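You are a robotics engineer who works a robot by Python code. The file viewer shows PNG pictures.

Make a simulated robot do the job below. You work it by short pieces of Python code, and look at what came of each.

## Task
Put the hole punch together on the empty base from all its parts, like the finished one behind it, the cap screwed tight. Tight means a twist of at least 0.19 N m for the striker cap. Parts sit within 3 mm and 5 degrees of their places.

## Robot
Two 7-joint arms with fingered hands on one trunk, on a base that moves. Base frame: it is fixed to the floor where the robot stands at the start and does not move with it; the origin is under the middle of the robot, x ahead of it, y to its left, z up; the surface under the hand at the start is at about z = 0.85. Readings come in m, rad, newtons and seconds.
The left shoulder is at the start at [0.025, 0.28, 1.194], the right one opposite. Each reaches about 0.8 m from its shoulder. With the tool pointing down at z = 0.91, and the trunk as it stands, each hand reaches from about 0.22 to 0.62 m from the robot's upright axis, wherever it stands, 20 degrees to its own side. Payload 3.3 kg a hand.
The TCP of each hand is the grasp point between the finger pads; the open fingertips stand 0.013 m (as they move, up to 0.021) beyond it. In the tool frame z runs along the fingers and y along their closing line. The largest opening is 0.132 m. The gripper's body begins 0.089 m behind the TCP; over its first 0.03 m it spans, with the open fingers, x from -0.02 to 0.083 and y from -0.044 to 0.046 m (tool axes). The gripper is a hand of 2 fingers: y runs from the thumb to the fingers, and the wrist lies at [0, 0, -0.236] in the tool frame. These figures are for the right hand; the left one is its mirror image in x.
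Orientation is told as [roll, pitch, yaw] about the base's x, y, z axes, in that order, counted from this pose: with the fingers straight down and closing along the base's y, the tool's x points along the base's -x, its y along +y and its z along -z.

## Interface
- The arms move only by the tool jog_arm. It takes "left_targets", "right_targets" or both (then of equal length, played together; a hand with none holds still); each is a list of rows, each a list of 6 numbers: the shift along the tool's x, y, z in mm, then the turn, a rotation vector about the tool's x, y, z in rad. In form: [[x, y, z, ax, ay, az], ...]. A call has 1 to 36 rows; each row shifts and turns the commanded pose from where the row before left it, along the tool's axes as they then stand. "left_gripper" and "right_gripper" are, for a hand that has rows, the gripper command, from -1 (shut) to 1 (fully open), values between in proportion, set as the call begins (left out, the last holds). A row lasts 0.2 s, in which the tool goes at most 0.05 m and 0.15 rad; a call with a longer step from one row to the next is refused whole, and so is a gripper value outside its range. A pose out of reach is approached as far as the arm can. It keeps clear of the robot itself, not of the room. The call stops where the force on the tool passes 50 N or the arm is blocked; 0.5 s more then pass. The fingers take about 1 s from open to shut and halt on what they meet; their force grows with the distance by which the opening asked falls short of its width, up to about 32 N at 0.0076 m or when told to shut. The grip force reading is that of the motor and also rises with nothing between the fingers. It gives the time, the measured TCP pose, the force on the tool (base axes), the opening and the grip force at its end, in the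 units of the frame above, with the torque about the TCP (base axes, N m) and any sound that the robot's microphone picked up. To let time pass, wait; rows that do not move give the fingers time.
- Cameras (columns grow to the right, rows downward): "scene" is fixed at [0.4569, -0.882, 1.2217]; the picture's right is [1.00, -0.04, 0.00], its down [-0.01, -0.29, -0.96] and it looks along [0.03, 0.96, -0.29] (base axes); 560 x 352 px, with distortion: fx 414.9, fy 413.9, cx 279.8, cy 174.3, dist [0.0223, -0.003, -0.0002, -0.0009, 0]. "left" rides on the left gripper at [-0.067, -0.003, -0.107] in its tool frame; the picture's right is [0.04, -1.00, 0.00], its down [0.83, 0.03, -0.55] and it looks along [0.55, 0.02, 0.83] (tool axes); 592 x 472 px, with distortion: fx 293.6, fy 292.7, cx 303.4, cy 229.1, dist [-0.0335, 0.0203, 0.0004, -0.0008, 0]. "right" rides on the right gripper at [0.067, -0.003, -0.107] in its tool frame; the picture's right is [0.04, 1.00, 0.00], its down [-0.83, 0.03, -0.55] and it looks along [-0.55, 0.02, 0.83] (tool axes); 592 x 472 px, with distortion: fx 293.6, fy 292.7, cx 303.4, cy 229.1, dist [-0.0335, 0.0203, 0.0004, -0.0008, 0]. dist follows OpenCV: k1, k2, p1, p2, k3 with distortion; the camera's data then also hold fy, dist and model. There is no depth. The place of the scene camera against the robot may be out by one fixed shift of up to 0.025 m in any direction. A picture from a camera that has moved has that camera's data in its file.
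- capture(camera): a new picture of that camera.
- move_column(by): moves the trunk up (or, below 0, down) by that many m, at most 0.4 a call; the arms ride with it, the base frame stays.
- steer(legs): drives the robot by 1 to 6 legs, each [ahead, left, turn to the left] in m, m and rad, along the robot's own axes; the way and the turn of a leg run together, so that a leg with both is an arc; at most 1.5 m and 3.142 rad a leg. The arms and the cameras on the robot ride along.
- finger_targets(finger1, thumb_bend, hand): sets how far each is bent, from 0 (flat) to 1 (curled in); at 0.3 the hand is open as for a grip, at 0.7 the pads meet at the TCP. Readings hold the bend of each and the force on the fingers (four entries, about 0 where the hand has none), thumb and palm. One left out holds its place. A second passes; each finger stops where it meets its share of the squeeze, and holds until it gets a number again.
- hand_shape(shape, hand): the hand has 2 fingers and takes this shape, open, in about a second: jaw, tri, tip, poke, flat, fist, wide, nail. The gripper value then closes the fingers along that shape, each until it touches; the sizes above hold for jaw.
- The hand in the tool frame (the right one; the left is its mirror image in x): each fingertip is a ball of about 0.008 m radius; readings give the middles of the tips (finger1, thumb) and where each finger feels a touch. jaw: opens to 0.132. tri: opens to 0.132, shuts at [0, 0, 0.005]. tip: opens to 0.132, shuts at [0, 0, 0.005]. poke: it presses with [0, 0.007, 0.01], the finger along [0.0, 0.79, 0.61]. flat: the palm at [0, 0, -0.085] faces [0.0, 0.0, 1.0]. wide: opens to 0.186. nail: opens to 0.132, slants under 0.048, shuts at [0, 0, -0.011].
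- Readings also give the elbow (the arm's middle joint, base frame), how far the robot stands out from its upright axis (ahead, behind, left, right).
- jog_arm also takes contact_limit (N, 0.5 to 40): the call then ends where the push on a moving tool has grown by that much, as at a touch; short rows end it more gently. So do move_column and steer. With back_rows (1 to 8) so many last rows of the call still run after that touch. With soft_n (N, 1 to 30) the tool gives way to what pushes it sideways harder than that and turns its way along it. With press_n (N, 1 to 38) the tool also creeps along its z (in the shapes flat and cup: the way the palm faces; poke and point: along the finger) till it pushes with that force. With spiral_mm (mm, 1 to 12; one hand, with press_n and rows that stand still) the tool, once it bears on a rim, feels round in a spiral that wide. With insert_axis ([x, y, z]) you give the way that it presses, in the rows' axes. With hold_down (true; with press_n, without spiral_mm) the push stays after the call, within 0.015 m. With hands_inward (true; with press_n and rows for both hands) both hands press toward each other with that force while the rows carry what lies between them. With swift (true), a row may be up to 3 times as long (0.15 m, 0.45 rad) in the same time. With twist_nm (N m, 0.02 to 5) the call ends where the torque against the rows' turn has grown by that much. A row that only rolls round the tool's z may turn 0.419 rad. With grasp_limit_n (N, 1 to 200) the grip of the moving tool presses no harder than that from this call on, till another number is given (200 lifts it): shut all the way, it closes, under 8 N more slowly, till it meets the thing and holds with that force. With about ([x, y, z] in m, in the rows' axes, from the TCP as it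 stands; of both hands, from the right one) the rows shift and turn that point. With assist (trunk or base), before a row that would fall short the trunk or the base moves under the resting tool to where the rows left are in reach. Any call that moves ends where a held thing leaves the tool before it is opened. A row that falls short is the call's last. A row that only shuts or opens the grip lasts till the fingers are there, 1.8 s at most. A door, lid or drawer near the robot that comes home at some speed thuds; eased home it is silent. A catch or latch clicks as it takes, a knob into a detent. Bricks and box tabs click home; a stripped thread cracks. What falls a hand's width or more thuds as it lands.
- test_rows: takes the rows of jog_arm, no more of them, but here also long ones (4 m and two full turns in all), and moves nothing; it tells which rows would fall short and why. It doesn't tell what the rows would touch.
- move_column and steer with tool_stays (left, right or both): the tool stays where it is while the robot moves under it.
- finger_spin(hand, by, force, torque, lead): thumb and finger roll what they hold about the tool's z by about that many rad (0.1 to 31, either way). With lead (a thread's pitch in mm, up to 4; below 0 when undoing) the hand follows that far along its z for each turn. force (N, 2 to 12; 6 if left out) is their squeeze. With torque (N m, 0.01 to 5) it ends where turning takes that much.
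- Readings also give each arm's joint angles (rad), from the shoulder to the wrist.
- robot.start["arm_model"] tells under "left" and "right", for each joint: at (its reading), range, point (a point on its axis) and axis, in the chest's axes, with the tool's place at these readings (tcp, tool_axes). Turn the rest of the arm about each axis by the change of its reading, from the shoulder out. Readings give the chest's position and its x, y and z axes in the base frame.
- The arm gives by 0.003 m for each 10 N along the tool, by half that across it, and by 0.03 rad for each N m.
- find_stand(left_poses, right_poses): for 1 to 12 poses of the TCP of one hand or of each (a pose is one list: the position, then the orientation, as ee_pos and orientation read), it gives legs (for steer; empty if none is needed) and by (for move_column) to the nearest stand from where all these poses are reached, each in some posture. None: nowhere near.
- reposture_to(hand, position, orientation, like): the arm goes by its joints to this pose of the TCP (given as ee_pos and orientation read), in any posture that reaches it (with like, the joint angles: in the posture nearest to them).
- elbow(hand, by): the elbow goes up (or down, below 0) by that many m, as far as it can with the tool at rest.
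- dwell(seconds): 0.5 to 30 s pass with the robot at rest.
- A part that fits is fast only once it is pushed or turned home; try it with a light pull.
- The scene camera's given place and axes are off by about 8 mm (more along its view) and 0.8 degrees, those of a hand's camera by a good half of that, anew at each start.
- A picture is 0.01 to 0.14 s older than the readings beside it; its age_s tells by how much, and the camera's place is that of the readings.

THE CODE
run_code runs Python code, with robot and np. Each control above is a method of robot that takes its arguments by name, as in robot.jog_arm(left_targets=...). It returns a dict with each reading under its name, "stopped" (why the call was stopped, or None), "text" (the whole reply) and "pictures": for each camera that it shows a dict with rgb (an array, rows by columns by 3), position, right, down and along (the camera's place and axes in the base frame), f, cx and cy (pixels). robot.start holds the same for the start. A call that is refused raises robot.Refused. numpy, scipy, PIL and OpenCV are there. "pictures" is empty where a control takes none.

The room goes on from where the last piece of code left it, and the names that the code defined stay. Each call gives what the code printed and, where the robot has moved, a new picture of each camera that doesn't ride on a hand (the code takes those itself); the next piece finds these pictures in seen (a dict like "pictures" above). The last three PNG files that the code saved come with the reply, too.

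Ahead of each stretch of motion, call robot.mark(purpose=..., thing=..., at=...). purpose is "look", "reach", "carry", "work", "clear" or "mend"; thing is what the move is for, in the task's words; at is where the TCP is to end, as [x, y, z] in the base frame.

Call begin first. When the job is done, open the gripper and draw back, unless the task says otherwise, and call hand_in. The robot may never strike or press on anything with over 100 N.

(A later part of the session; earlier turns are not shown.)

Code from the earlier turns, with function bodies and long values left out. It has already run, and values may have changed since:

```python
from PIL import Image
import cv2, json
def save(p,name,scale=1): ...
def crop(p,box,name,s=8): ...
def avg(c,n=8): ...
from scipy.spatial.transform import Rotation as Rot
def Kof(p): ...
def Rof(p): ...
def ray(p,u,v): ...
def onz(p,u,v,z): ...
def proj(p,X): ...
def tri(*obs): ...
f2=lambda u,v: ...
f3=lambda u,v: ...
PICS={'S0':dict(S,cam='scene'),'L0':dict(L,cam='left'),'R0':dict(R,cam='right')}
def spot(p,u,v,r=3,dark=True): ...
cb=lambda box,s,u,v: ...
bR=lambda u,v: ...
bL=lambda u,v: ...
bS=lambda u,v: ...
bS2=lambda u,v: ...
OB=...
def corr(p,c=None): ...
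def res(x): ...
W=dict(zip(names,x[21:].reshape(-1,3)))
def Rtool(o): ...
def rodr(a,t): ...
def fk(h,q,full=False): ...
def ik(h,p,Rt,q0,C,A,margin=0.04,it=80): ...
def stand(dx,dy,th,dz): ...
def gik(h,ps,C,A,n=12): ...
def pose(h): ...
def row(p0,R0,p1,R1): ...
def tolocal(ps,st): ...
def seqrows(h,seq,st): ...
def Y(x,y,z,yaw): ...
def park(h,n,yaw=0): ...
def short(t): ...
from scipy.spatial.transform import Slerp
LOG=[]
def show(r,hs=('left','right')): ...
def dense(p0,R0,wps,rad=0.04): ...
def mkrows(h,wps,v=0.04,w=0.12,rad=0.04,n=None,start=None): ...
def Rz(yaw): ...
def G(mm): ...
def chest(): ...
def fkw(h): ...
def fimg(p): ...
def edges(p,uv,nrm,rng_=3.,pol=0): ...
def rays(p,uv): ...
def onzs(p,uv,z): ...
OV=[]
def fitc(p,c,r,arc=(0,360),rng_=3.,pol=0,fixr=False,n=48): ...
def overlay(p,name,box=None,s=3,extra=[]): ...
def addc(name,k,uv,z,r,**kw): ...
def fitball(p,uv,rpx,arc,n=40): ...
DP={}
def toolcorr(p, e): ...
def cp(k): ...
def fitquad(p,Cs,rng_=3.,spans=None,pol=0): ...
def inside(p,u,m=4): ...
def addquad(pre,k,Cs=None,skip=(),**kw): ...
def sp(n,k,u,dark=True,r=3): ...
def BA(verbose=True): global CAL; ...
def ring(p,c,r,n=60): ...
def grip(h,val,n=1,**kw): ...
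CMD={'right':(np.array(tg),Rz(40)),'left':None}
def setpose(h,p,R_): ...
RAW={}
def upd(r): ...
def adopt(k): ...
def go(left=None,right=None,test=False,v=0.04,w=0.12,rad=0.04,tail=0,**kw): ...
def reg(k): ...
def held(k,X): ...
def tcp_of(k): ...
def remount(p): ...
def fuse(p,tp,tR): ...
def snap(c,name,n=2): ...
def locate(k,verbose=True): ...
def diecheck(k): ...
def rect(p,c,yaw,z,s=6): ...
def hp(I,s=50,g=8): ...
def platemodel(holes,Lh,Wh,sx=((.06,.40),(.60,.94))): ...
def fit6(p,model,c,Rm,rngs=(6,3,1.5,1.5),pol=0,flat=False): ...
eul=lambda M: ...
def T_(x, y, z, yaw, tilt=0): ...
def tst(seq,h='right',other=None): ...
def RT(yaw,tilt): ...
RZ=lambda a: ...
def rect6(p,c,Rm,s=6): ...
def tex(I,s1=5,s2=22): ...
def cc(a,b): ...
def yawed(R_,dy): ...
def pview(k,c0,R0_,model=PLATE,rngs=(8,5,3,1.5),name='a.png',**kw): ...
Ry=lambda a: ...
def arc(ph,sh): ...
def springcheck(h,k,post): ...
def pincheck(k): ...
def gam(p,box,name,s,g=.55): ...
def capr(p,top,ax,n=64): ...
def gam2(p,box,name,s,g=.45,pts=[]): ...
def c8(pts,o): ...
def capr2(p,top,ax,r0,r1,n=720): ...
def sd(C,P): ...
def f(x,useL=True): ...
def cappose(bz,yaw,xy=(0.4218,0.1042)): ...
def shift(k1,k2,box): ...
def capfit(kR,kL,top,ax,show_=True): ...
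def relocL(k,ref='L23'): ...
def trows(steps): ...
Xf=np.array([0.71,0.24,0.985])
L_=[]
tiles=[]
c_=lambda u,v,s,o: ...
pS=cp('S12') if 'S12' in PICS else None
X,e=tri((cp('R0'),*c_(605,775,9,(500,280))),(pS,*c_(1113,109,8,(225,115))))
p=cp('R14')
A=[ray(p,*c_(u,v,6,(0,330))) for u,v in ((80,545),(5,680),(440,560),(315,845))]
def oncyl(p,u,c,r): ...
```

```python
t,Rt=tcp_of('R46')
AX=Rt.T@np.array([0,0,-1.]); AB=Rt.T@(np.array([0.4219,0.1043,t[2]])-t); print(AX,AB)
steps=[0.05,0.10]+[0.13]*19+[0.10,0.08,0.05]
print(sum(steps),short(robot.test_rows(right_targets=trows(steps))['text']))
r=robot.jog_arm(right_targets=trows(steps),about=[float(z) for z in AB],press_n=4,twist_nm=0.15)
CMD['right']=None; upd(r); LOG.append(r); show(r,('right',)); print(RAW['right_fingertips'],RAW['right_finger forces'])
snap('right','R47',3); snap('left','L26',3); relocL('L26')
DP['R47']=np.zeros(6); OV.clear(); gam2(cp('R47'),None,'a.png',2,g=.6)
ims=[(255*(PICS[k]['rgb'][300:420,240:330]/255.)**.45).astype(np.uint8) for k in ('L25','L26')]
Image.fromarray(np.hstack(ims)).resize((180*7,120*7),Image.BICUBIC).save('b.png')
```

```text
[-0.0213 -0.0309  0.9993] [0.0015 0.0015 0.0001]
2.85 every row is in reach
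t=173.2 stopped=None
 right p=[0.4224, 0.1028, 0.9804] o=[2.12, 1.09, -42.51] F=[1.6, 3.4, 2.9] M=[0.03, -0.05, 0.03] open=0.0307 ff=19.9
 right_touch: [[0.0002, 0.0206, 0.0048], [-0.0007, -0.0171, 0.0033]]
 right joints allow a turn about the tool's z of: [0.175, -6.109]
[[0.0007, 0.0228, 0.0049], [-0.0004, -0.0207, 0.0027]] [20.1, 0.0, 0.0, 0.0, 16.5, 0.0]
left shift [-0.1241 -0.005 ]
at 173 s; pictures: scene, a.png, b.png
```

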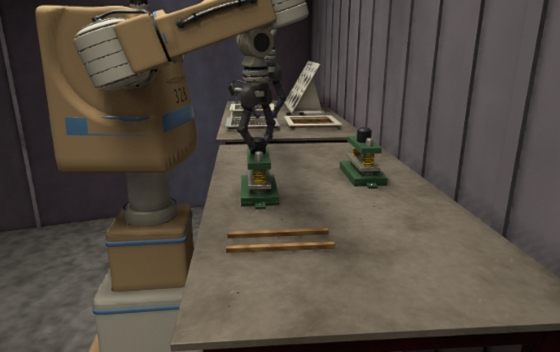

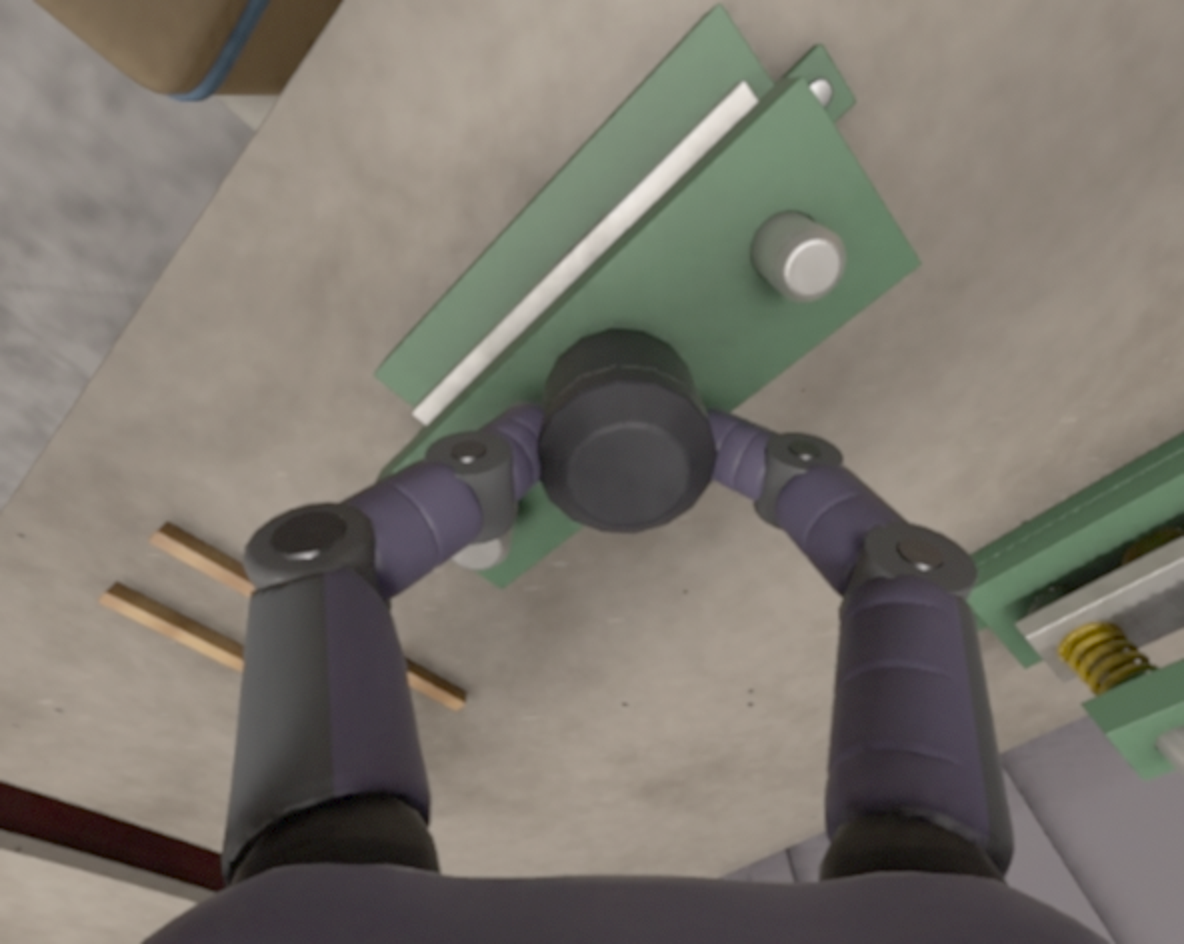

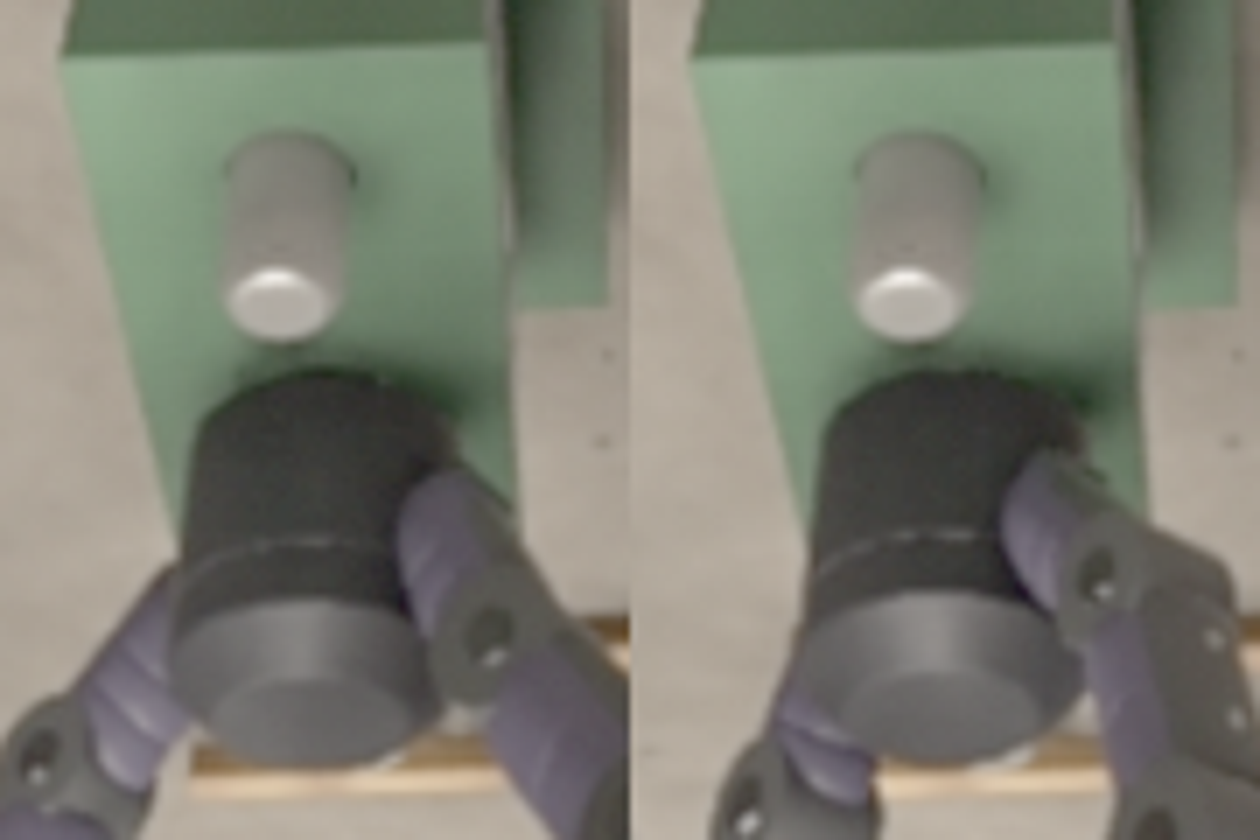

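```python
p=cp('R47')
c,rr,e,u=fitc(p,W['postB'],.0057,pol=0,rng_=4); print(c,rr,e); OB['postB']['R47']=tuple(u)
for n in ('t_sp10','t_sp11','t_sp7'):
    u=proj(p,W[n])[0]; OB[n]['R47']=spot(PICS['R47'],*u,r=2,dark=True)
OV.clear(); locate('R47')
t,Rt=tcp_of('R47'); tc=t+[-0.0002,-0.0005,-0.0012]
yaw0=np.rad2deg(RAW['right_orientation'][2])
goal=np.array([0.4219,0.1043,0.9830]); R1=Rz(yaw0+5); R2=Rz(yaw0+13)
rows=[[0.]*6,[float(z) for z in row(tc,Rt,(tc+goal)/2,Slerp([0,1],Rot.from_matrix([Rt,Rz(yaw0+10)]))(.4).as_matrix())]]
Rm=Slerp([0,1],Rot.from_matrix([Rt,Rz(yaw0+10)]))(.4).as_matrix()
rows.append([float(z) for z in row((tc+goal)/2,Rm,goal,Rz(yaw0+10))])
rest=np.deg2rad(288-(yaw0+10)); prof=np.array([.6,.85]+[1]*12+[.8,.5,.25]); prof=prof/prof.sum()*rest; print(prof.max())
rows+=[[0.,0.,0.,0.,0.,-float(a)] for a in prof]
tt=robot.test_rows(right_targets=rows)['text']; print(short(tt)); print(np.round(rows[:4],3))
assert 'every row is in reach' in tt and prof.max()<.419
robot.mark(purpose='reach',thing='striker cap',at=[0.4219,0.1043,0.983])
r=robot.jog_arm(right_targets=rows,right_gripper=G(54))
CMD['right']=None; upd(r); LOG.append(r); show(r,('right',)); print(RAW['right_fingertips'],RAW['right_finger forces'])
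snap('right','R48',3); snap('left','L27',3); relocL('L27')
DP['R48']=np.zeros(6); p=cp('R48')
for n,r0 in (('postA',.0073),('postB',.0057)):
    c,rr,e,u=fitc(p,W[n],r0,pol=0,rng_=4); print(n,c,rr,e,u); OB[n]['R48']=tuple(u)
OV.clear(); locate('R48'); gam2(cp('R48'),None,'a.png',2,g=.6)
ims=[(255*(PICS[k]['rgb'][300:420,240:330]/255.)**.45).astype(np.uint8) for k in ('L26','L27')]
Image.fromarray(np.hstack(ims)).resize((180*7,120*7),Image.BICUBIC).save('b.png')
```

```text
[0.4198 0.1597 0.9712] 0.0058571880211901045 0.12955471045717587
R47 tcp [0.423  0.1042 0.98  ] [  2.1608   1.1293 -42.43  ] dp [ 0.0007  0.0015 -0.0006  0.0006 -0.0001  0.0025] {'postB': [-5.9, 0.0], 't_sp7': [0.2, 0.3], 't_sp10': [0.1, -0.2], 't_sp11': [0.2, -0.3]}
0.372934354702949
every row is in reach
[[ 0.     0.     0.     0.     0.     0.   ]
 [ 0.591 -0.013 -2.097  0.016 -0.007 -0.069]
 [ 0.577 -0.005 -2.101  0.024 -0.01  -0.104]
 [ 0.     0.     0.     0.     0.    -0.224]]
t=178.4 stopped=None
 right p=[0.4211, 0.1022, 0.9836] o=[-0.34, -0.11, -72.14] F=[-0.3, 0.0, 0.0] M=[0.0, -0.01, 0.01] open=0.054 ff=0.1
 right joints allow a turn about the tool's z of: [5.934, -0.349]
[[-0.0004, 0.0351, 0.006], [0.0002, -0.0353, 0.0052]] [0.0, 0.1, 0.0, 0.0, 0.0, 0.0]
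left shift [-0.0095  0.0421]
postA [0.4258 0.0489 0.9712] 0.0072617355760928115 0.17384298520386937 [284.9425 287.7033]
postB [0.4183 0.1588 0.9712] 0.005710099834553441 0.09966156991833608 [352.6446  94.2659]
R48 tcp [0.4206 0.1023 0.9825] [ -0.2904  -0.0387 -72.2094] dp [-0.      0.0003 -0.0004  0.0003  0.     -0.0012] {'postA': [-0.9, -0.2], 'postB': [0.3, 0.1]}
at 178 s; pictures: scene, a.png, b.png
```

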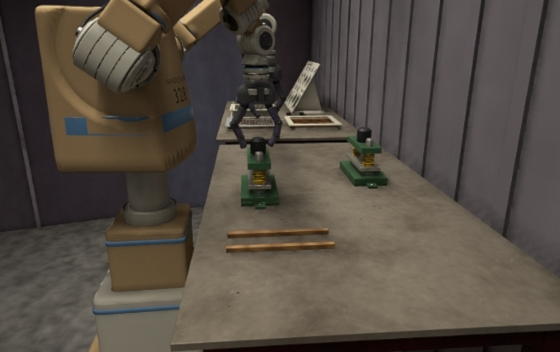

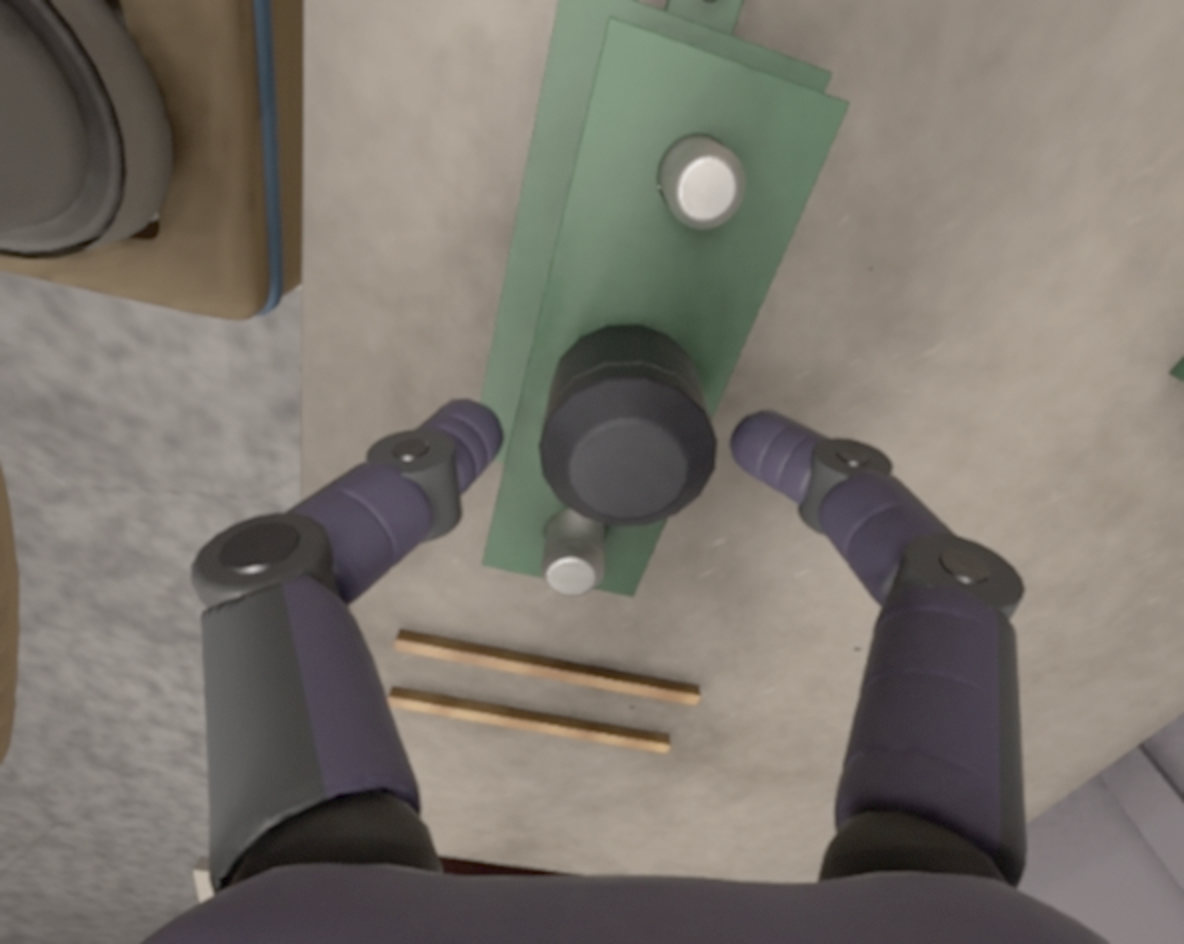

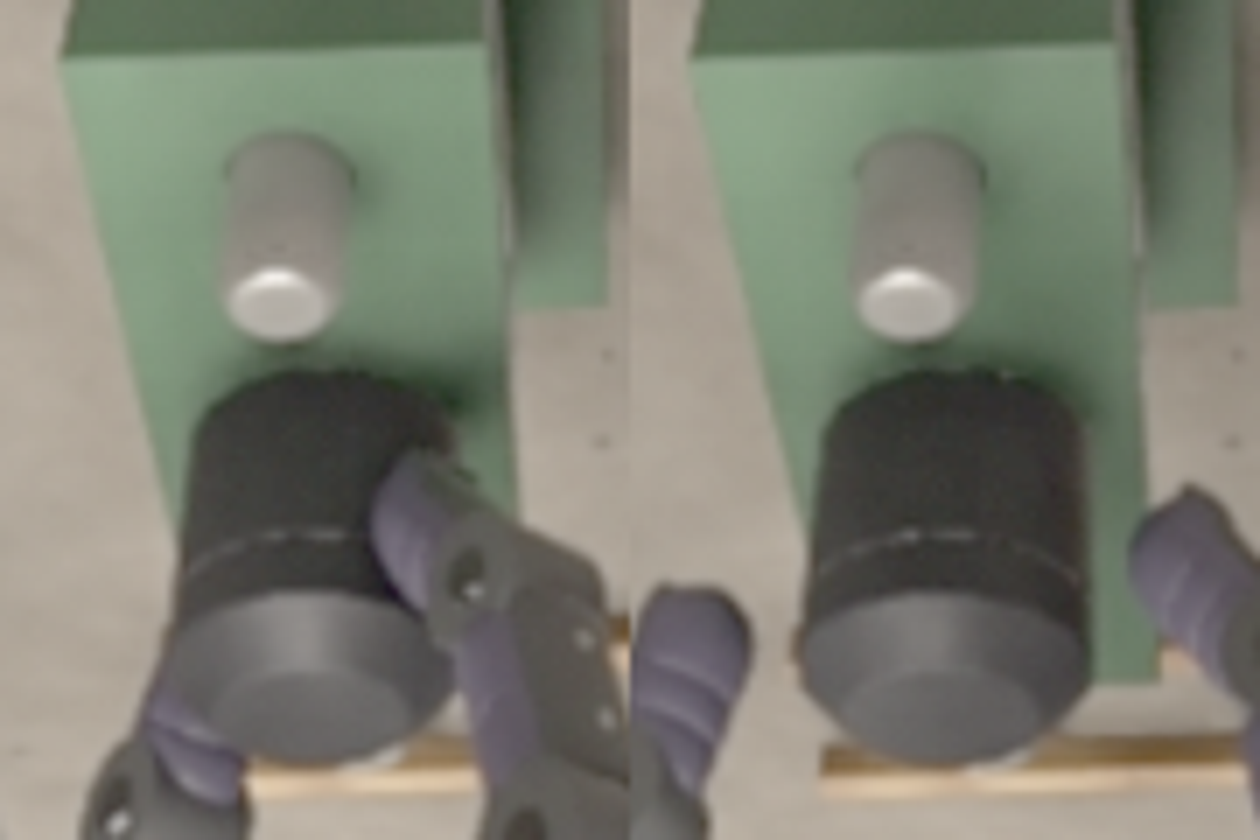

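```python
ctop,cax=capfit('R48','L27',np.array([0.4219,0.1043,0.9932]),np.array([0,0,1.]),show_=False)
adopt('R48'); t,Rt=tcp_of('R48')
r=go(right=[(np.array([0.4219,0.1043,0.9825]),Rz(288))],v=0.0015,right_gripper=G(45))
r=grip('right',-1,2,grasp_limit_n=13)
snap('right','R49',3); DP['R49']=np.zeros(6); p=cp('R49')
for n,r0 in (('postA',.0073),('postB',.0057)):
    c,rr,e,u=fitc(p,W[n],r0,pol=0,rng_=4); print(n,c,rr,e,u); OB[n]['R49']=tuple(u)
OV.clear(); locate('R49'); gam2(cp('R49'),(200,120,420,320),'a.png',5,g=.6)
```

```text
top [0.4221 0.104  0.9937] tilt [-0.0784 -1.3907] bottom [0.4221 0.1049 0.9577] med 0.2584542547959858 [75, 57]
t=179.4 stopped=None
 right p=[0.422, 0.1042, 0.9838] o=[0.29, 0.29, -72.31] F=[0.5, -0.4, 0.3] M=[0.0, 0.01, 0.02] open=0.0462 ff=0.1
 right joints allow a turn about the tool's z of: [5.934, -0.175]
t=181.2 stopped=None
 right p=[0.423, 0.1042, 0.9834] o=[0.17, 0.23, -72.31] F=[-2.3, -1.7, 0.3] M=[0.02, -0.01, 0.02] open=0.0331 ff=12.7
 left_mean force: [-0.11, -0.13, 0.06]
 right_mean force: [-0.73, -0.34, -0.02]
 right_touch: [[0.0006, 0.0201, 0.0026], [-0.0002, -0.0204, 0.003]]
 right joints allow a turn about the tool's z of: [5.934, -0.175]
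 tips [[-0.0001, 0.0238, 0.0049], [-0.0002, -0.0244, 0.0049]] [11.6, 0.1, 0.0, 0.0, 13.8, 0.1]
postA [0.4254 0.0487 0.9712] 0.007278634761337948 0.14516354685113736 [280.1366 289.0439]
postB [0.4187 0.1589 0.9712] 0.005729378454742211 0.10400994584013125 [346.022   97.0676]
R49 tcp [0.4224 0.1042 0.9829] [  0.1866   0.2781 -72.3162] dp [-0.0002  0.0003 -0.0006  0.0001  0.     -0.    ] {'postA': [0.0, -0.1], 'postB': [-0.0, 0.0]}
at 181 s; pictures: scene, a.png
```

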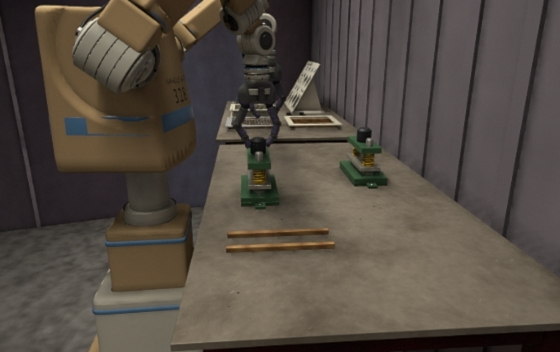

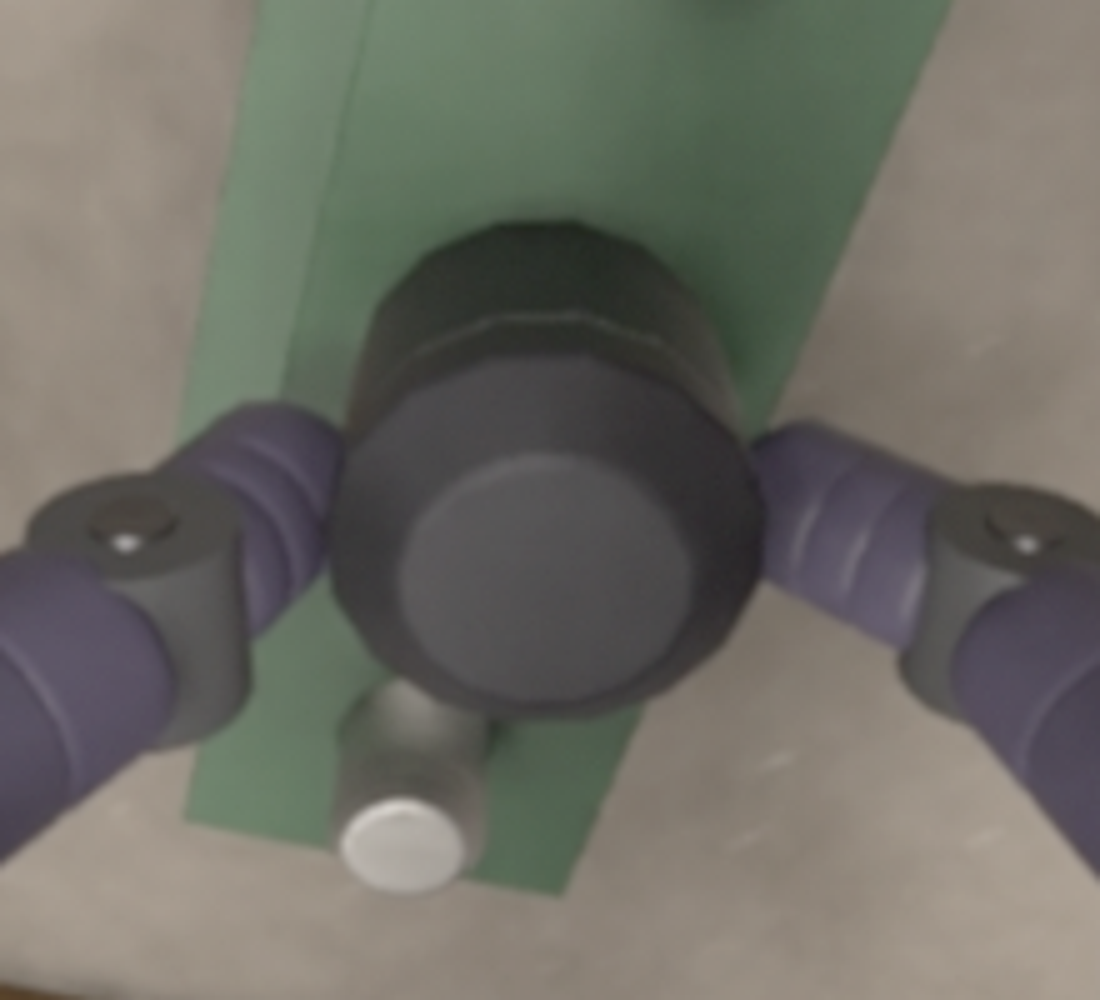

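```python
t,Rt=tcp_of('R49')
AX=Rt.T@np.array([0,0,-1.]); AB=Rt.T@(np.array([0.4220,0.1043,t[2]])-t); print(AX,AB)
steps=[0.05,0.10]+[0.135]*32+[0.10,0.06]
tt=robot.test_rows(right_targets=trows(steps))['text']; print(sum(steps),short(tt)); assert 'every row is in reach' in tt
robot.mark(purpose='work',thing='striker cap',at=[0.422,0.104,0.980])
r=robot.jog_arm(right_targets=trows(steps),about=[float(z) for z in AB],press_n=2,twist_nm=0.12)
CMD['right']=None; upd(r); LOG.append(r); show(r,('right',)); print(RAW['right_fingertips'],RAW['right_finger forces'])
snap('right','R50',3); snap('left','L28',3); relocL('L28')
DP['R50']=np.zeros(6); OV.clear(); gam2(cp('R50'),(200,120,420,320),'a.png',5,g=.6)
ims=[(255*(PICS[k]['rgb'][300:420,240:330]/255.)**.45).astype(np.uint8) for k in ('L27','L28')]
Image.fromarray(np.hstack(ims)).resize((180*7,120*7),Image.BICUBIC).save('b.png')
```

```text
[-0.0049 -0.0033  1.    ] [ 0.0002 -0.0003 -0.    ]
4.63 every row is in reach
t=188.8 stopped=None
 right p=[0.4238, 0.1054, 0.9794] o=[-0.11, 0.29, 22.86] F=[-0.1, -0.7, 2.2] M=[-0.01, -0.03, 0.06] open=0.0334 ff=13.3
 right_touch: [[-0.0004, 0.019, 0.0043], [-0.0002, -0.0188, 0.0033]]
 right joints allow a turn about the tool's z of: [1.396, -4.712]
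[[-0.0001, 0.0238, 0.0049], [0.0, -0.0251, 0.0037]] [13.2, 0.0, 0.1, 0.0, 14.0, 0.0]
left shift [ 0.0643 -0.1805]
at 189 s; pictures: scene, a.png, b.png
```

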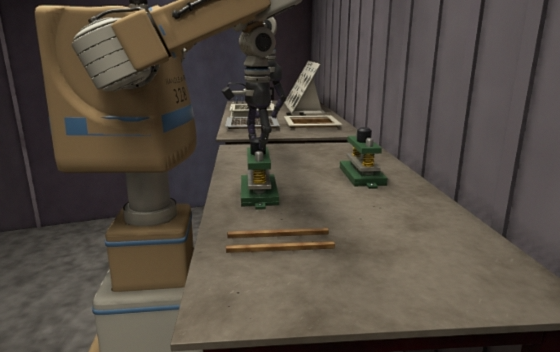

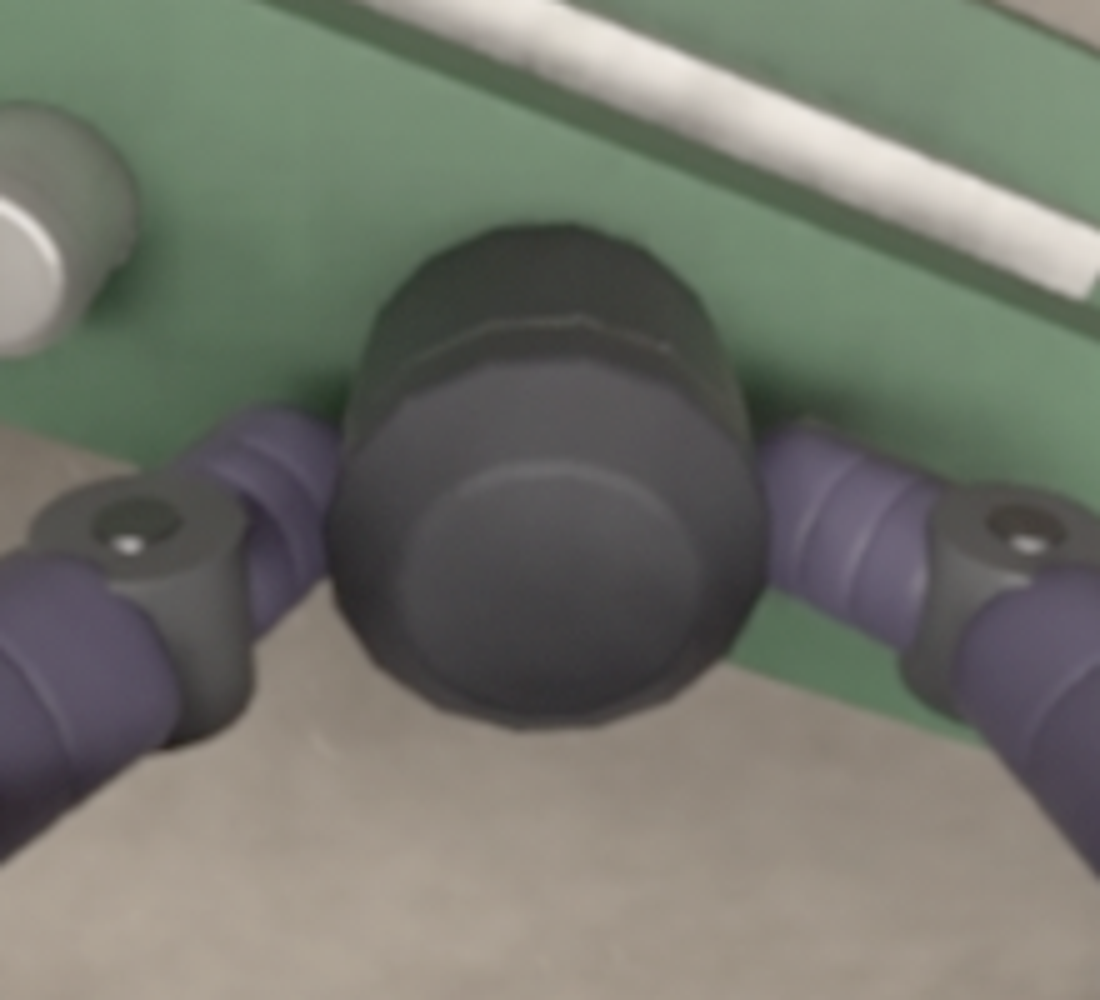

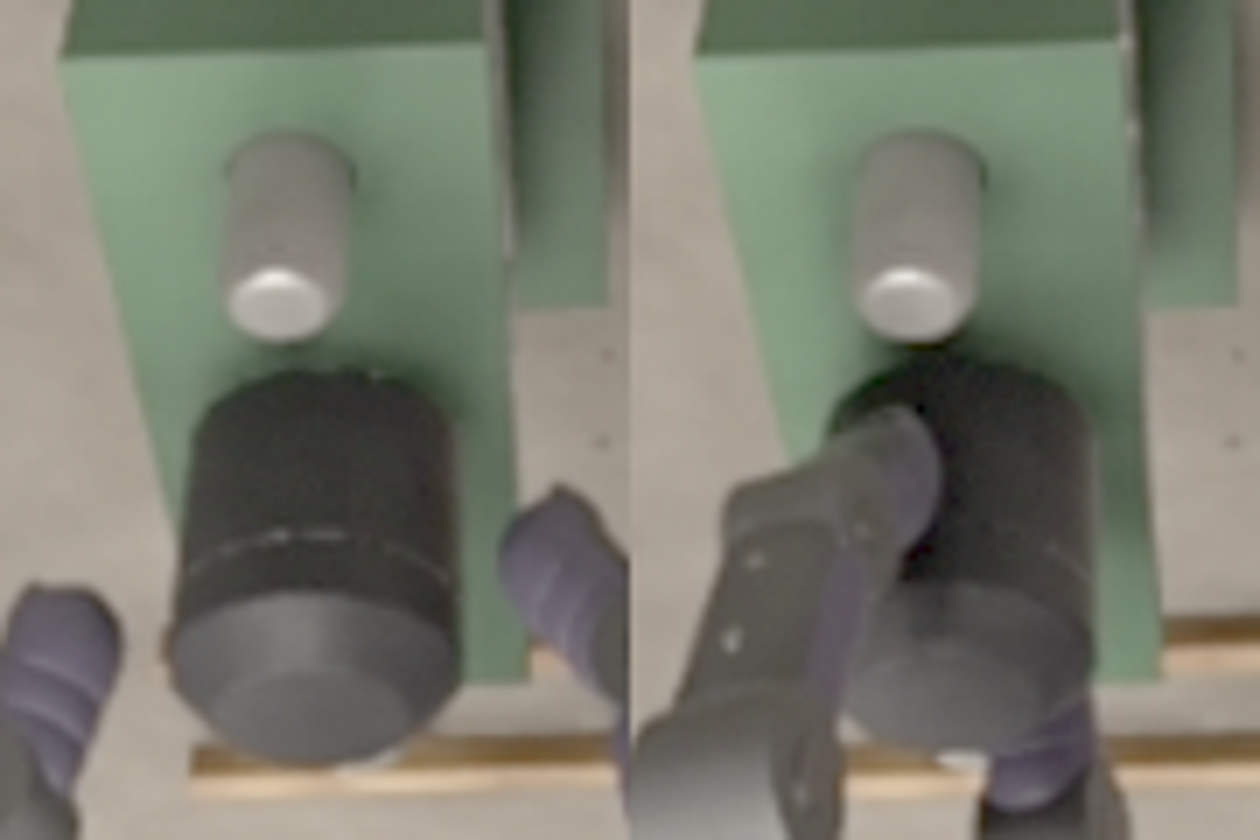

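```python
steps=[0.04,0.07]+[0.08]*14+[0.05,0.03]
tt=robot.test_rows(right_targets=trows(steps))['text']; print(sum(steps),short(tt)); assert 'every row is in reach' in tt
r=robot.jog_arm(right_targets=trows(steps),about=[float(z) for z in AB],press_n=2,twist_nm=0.12)
CMD['right']=None; upd(r); LOG.append(r); show(r,('right',)); print(RAW['right_fingertips'],RAW['right_finger forces'])
snap('right','R51',3); snap('left','L29',3); relocL('L29')
DP['R51']=np.zeros(6); OV.clear(); gam2(cp('R51'),(200,120,420,320),'a.png',5,g=.6)
ims=[(255*(PICS[k]['rgb'][300:420,240:330]/255.)**.45).astype(np.uint8) for k in ('L27','L29')]
Image.fromarray(np.hstack(ims)).resize((180*7,120*7),Image.BICUBIC).save('b.png')
```

```text
1.31 every row is in reach
t=192.8 stopped=None
 right p=[0.4236, 0.1052, 0.9789] o=[0.0, 0.34, -52.25] F=[-0.1, -0.7, 0.3] M=[-0.01, 0.01, 0.01] open=0.0338 ff=12.8
 right_touch: [[-0.0001, 0.0185, 0.0029], [-0.0001, -0.0198, 0.0031]]
 right joints allow a turn about the tool's z of: [0.0, -5.76]
[[-0.0001, 0.0238, 0.0049], [0.0, -0.0251, 0.0037]] [12.9, 0.0, 0.1, 0.0, 13.6, 0.0]
left shift [-0.055  -0.1082]
at 193 s; pictures: scene, a.png, b.png
```

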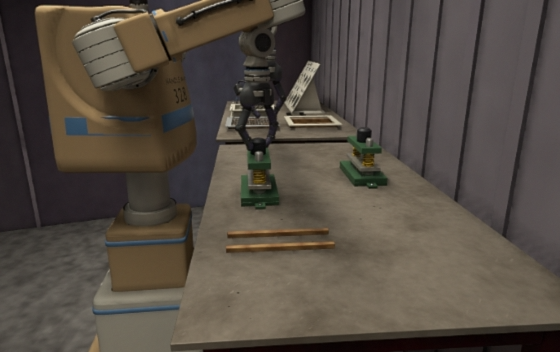

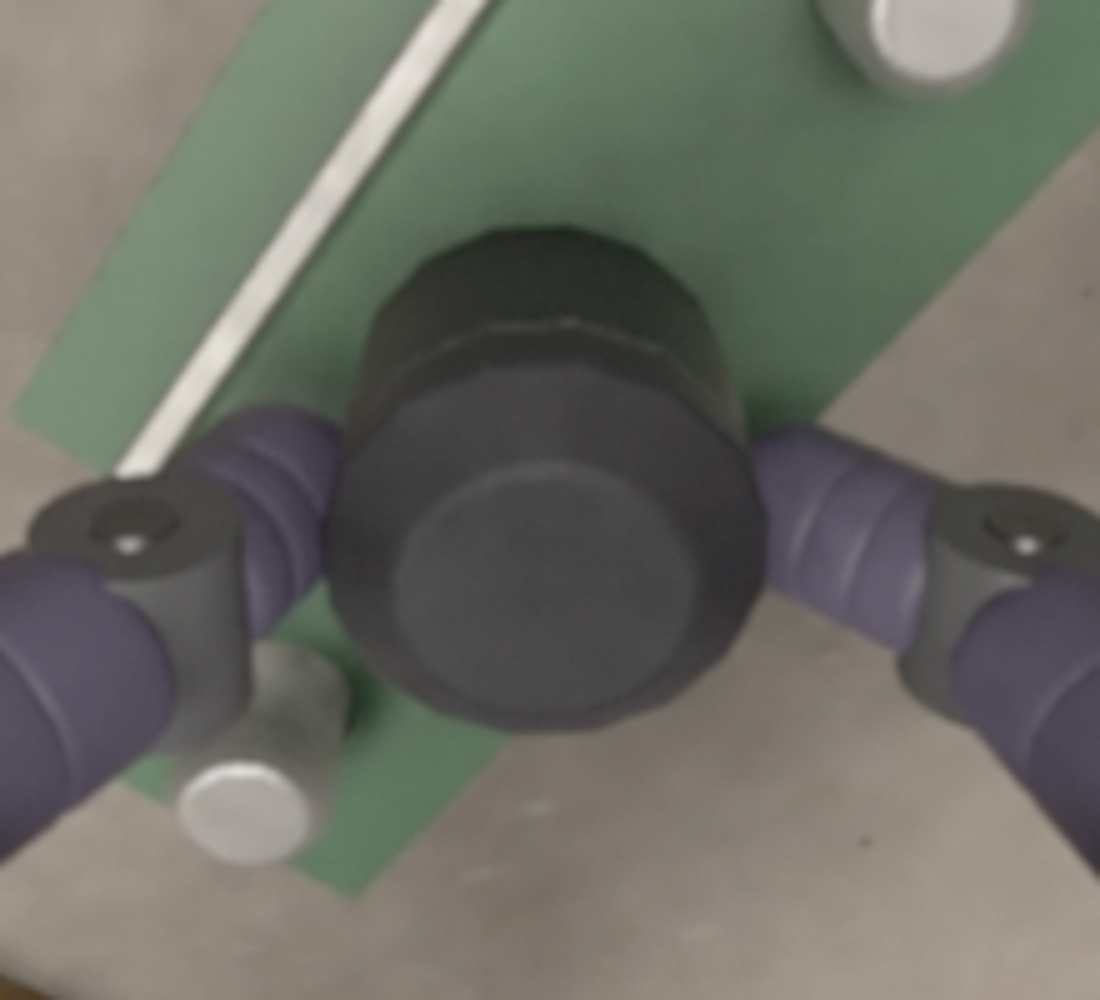

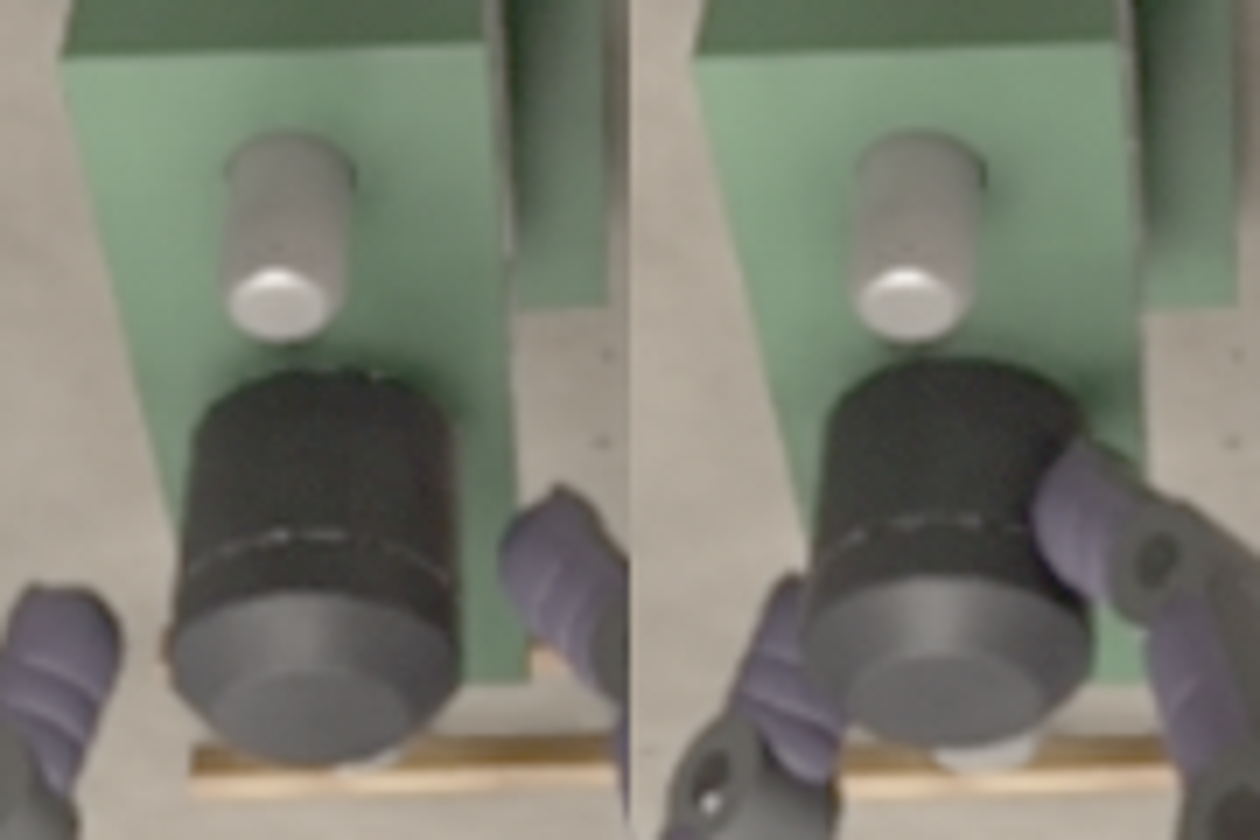

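```python
t=np.array(RAW['right_ee_pos']); Rt=Rtool(RAW['right_orientation'])
dl=Rt.T@np.array([-0.0011,-0.0006,0.0017])*1000
rows=[[0.]*6,[float(z) for z in dl]+[0.,0.,-0.12]]
rest=np.deg2rad(272)-.12; prof=np.array([.65]+[1]*10+[.8,.5,.25]); prof=prof/prof.sum()*rest; print(prof.max())
rows+=[[0.,0.,0.,0.,0.,-float(a)] for a in prof]
tt=robot.test_rows(right_targets=rows)['text']; print(short(tt))
assert 'every row is in reach' in tt and prof.max()<.419
robot.mark(purpose='reach',thing='striker cap',at=[0.422,0.1043,0.9805])
r=robot.jog_arm(right_targets=rows,right_gripper=G(52))
CMD['right']=None; upd(r); LOG.append(r); show(r,('right',)); print(RAW['right_fingertips'],RAW['right_finger forces'])
snap('right','R52',3); snap('left','L30',3); relocL('L30')
DP['R52']=np.zeros(6); p=cp('R52')
for n,r0 in (('postA',.0073),('postB',.0057)):
    c,rr,e,u=fitc(p,W[n],r0,pol=0,rng_=4); print(n,c,rr,e,u)
gam2(cp('R52'),None,'a.png',2,g=.6)
ctop,cax=capfit('R52','L30',np.array([0.4219,0.1043,0.991]),np.array([0,0,1.]),show_=False)
```

```text
0.3792865217561128
every row is in reach
t=197.7 stopped=None
 right p=[0.4211, 0.105, 0.9797] o=[-0.29, -0.29, -140.32] F=[-0.8, -0.5, 0.4] M=[-0.01, 0.02, 0.0] open=0.0519 ff=0.0
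 right joints allow a turn about the tool's z of: [4.712, -0.349]
[[0.0002, 0.0338, 0.0049], [0.0004, -0.0353, 0.0048]] [0.0, 0.1, 0.1, 0.0, 0.0, 0.0]
left shift [ 0.1352 -0.0696]
postA [0.426  0.0491 0.9712] 0.0072314995743646155 0.1826380400123066 [387.1026 267.8798]
postB [0.4193 0.1589 0.9712] 0.005716717643509078 0.0921394416152009 [208.6259 144.5555]
top [0.4226 0.1038 0.9918] tilt [-1.3457 -1.2123] bottom [0.4234 0.1046 0.9558] med 0.2692403530286545 [75, 54]
at 198 s; pictures: scene, a.png
```

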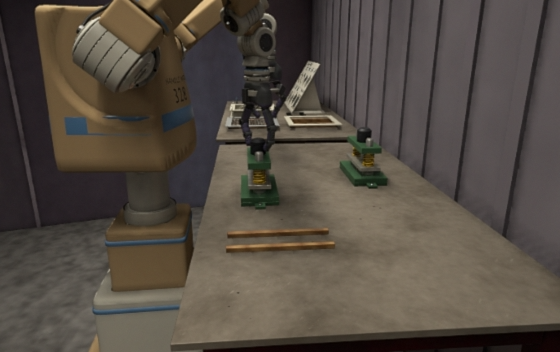

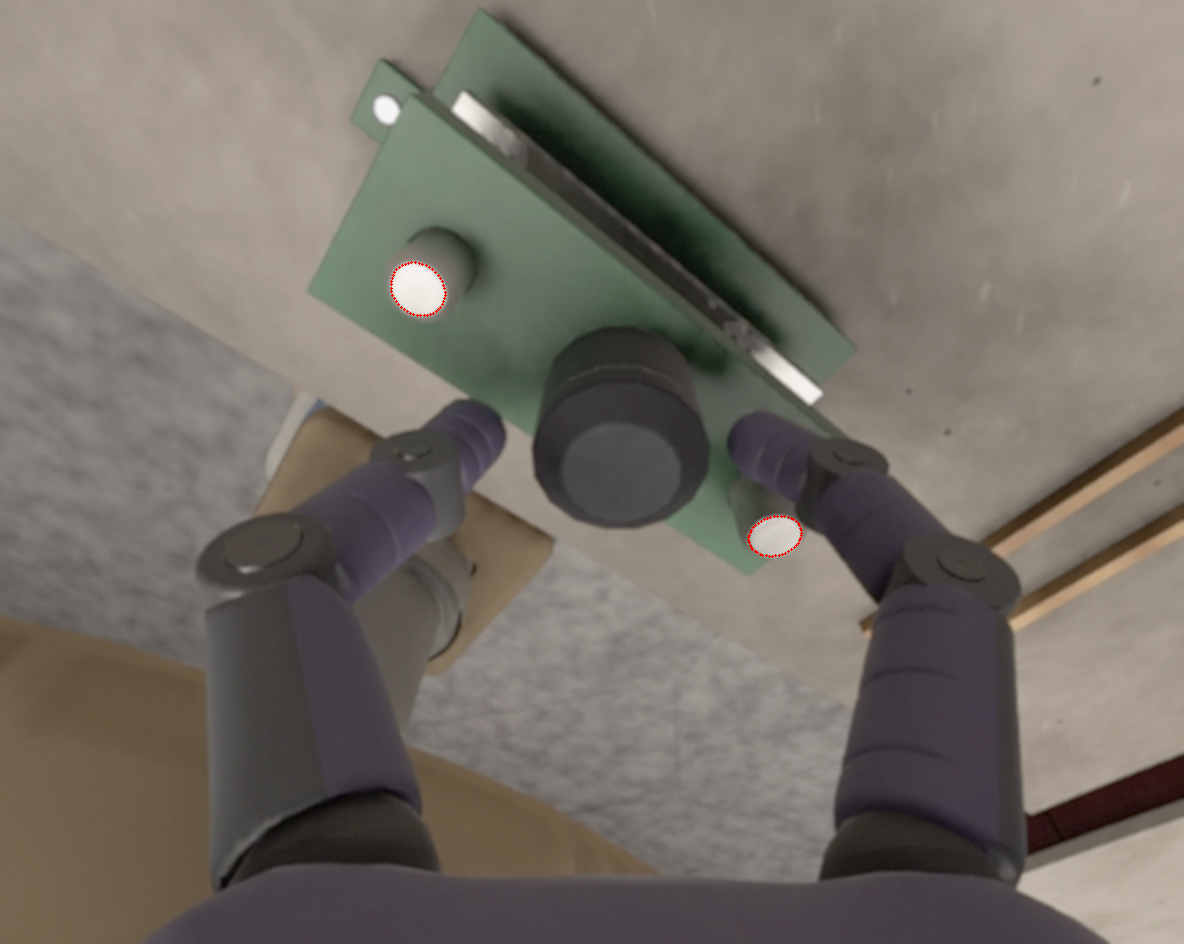

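```python
OB['postA']['R52']=(387.1026,267.8798); OB['postB']['R52']=(208.6259,144.5555); locate('R52')
r=grip('right',-1,2,grasp_limit_n=13)
t,Rt=tcp_of('R52')
AX=Rt.T@np.array([0,0,-1.]); AB=0.5*Rt.T@(np.array([0.4220,0.1043,t[2]])-t); print(AX,AB)
steps=[0.04,0.07]+[0.08]*32+[0.05,0.03]
tt=robot.test_rows(right_targets=trows(steps))['text']; print(sum(steps),short(tt)); assert 'every row is in reach' in tt
robot.mark(purpose='work',thing='striker cap',at=[0.422,0.104,0.979])
r=robot.jog_arm(right_targets=trows(steps),about=[float(z) for z in AB],press_n=1.5,twist_nm=0.12)
CMD['right']=None; upd(r); LOG.append(r); show(r,('right',)); print(RAW['right_fingertips'],RAW['right_finger forces'])
snap('right','R53',3); snap('left','L31',3); relocL('L31')
DP['R53']=np.zeros(6); OV.clear(); gam2(cp('R53'),(200,120,420,320),'a.png',5,g=.6)
ims=[(255*(PICS[k]['rgb'][300:420,240:330]/255.)**.45).astype(np.uint8) for k in ('L30','L31')]
Image.fromarray(np.hstack(ims)).resize((180*7,120*7),Image.BICUBIC).save('b.png')
```

```text
R52 tcp [0.4207 0.1043 0.9796] [  -0.2477   -0.2112 -140.2867] dp [-0.001   0.0003 -0.0002  0.      0.     -0.0001] {'postA': [-0.1, 0.0], 'postB': [0.0, 0.0]}
t=199.1 stopped=None
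 right p=[0.4211, 0.1049, 0.9792] o=[-0.29, -0.23, -140.2] F=[-0.4, -0.4, -0.5] M=[0.0, 0.0, 0.07] open=0.0362 ff=12.5
 left_mean force: [-0.05, 0.01, 0.09]
 right_mean force: [0.0, -0.19, 0.1]
 right_touch: [[-0.0002, 0.019, 0.0056], [0.0006, -0.0187, 0.0036]]
 right joints allow a turn about the tool's z of: [4.712, -0.349]
 tips [[-0.0003, 0.0259, 0.005], [-0.0006, -0.0249, 0.0037]] [10.9, 0.1, 0.0, 0.0, 10.5, 0.0]
[0.0037 0.0043 1.    ] [ 0.0005  0.0004 -0.    ]
2.75 every row is in reach
t=206.6 stopped=None
 right p=[0.423, 0.1055, 0.978] o=[-0.46, -0.46, 62.51] F=[2.5, 3.5, 2.0] M=[0.04, -0.02, 0.04] open=0.0359 ff=12.9
 right_touch: [[-0.0006, 0.0196, 0.0052], [0.0012, -0.0183, 0.0043]]
 right joints allow a turn about the tool's z of: [1.92, -3.316]
[[0.0001, 0.0254, 0.0053], [-0.0006, -0.0249, 0.0037]] [10.8, 0.0, 0.1, 0.0, 12.5, 0.0]
left shift [ 0.0401 -0.0197]
at 207 s; pictures: scene, a.png, b.png
```

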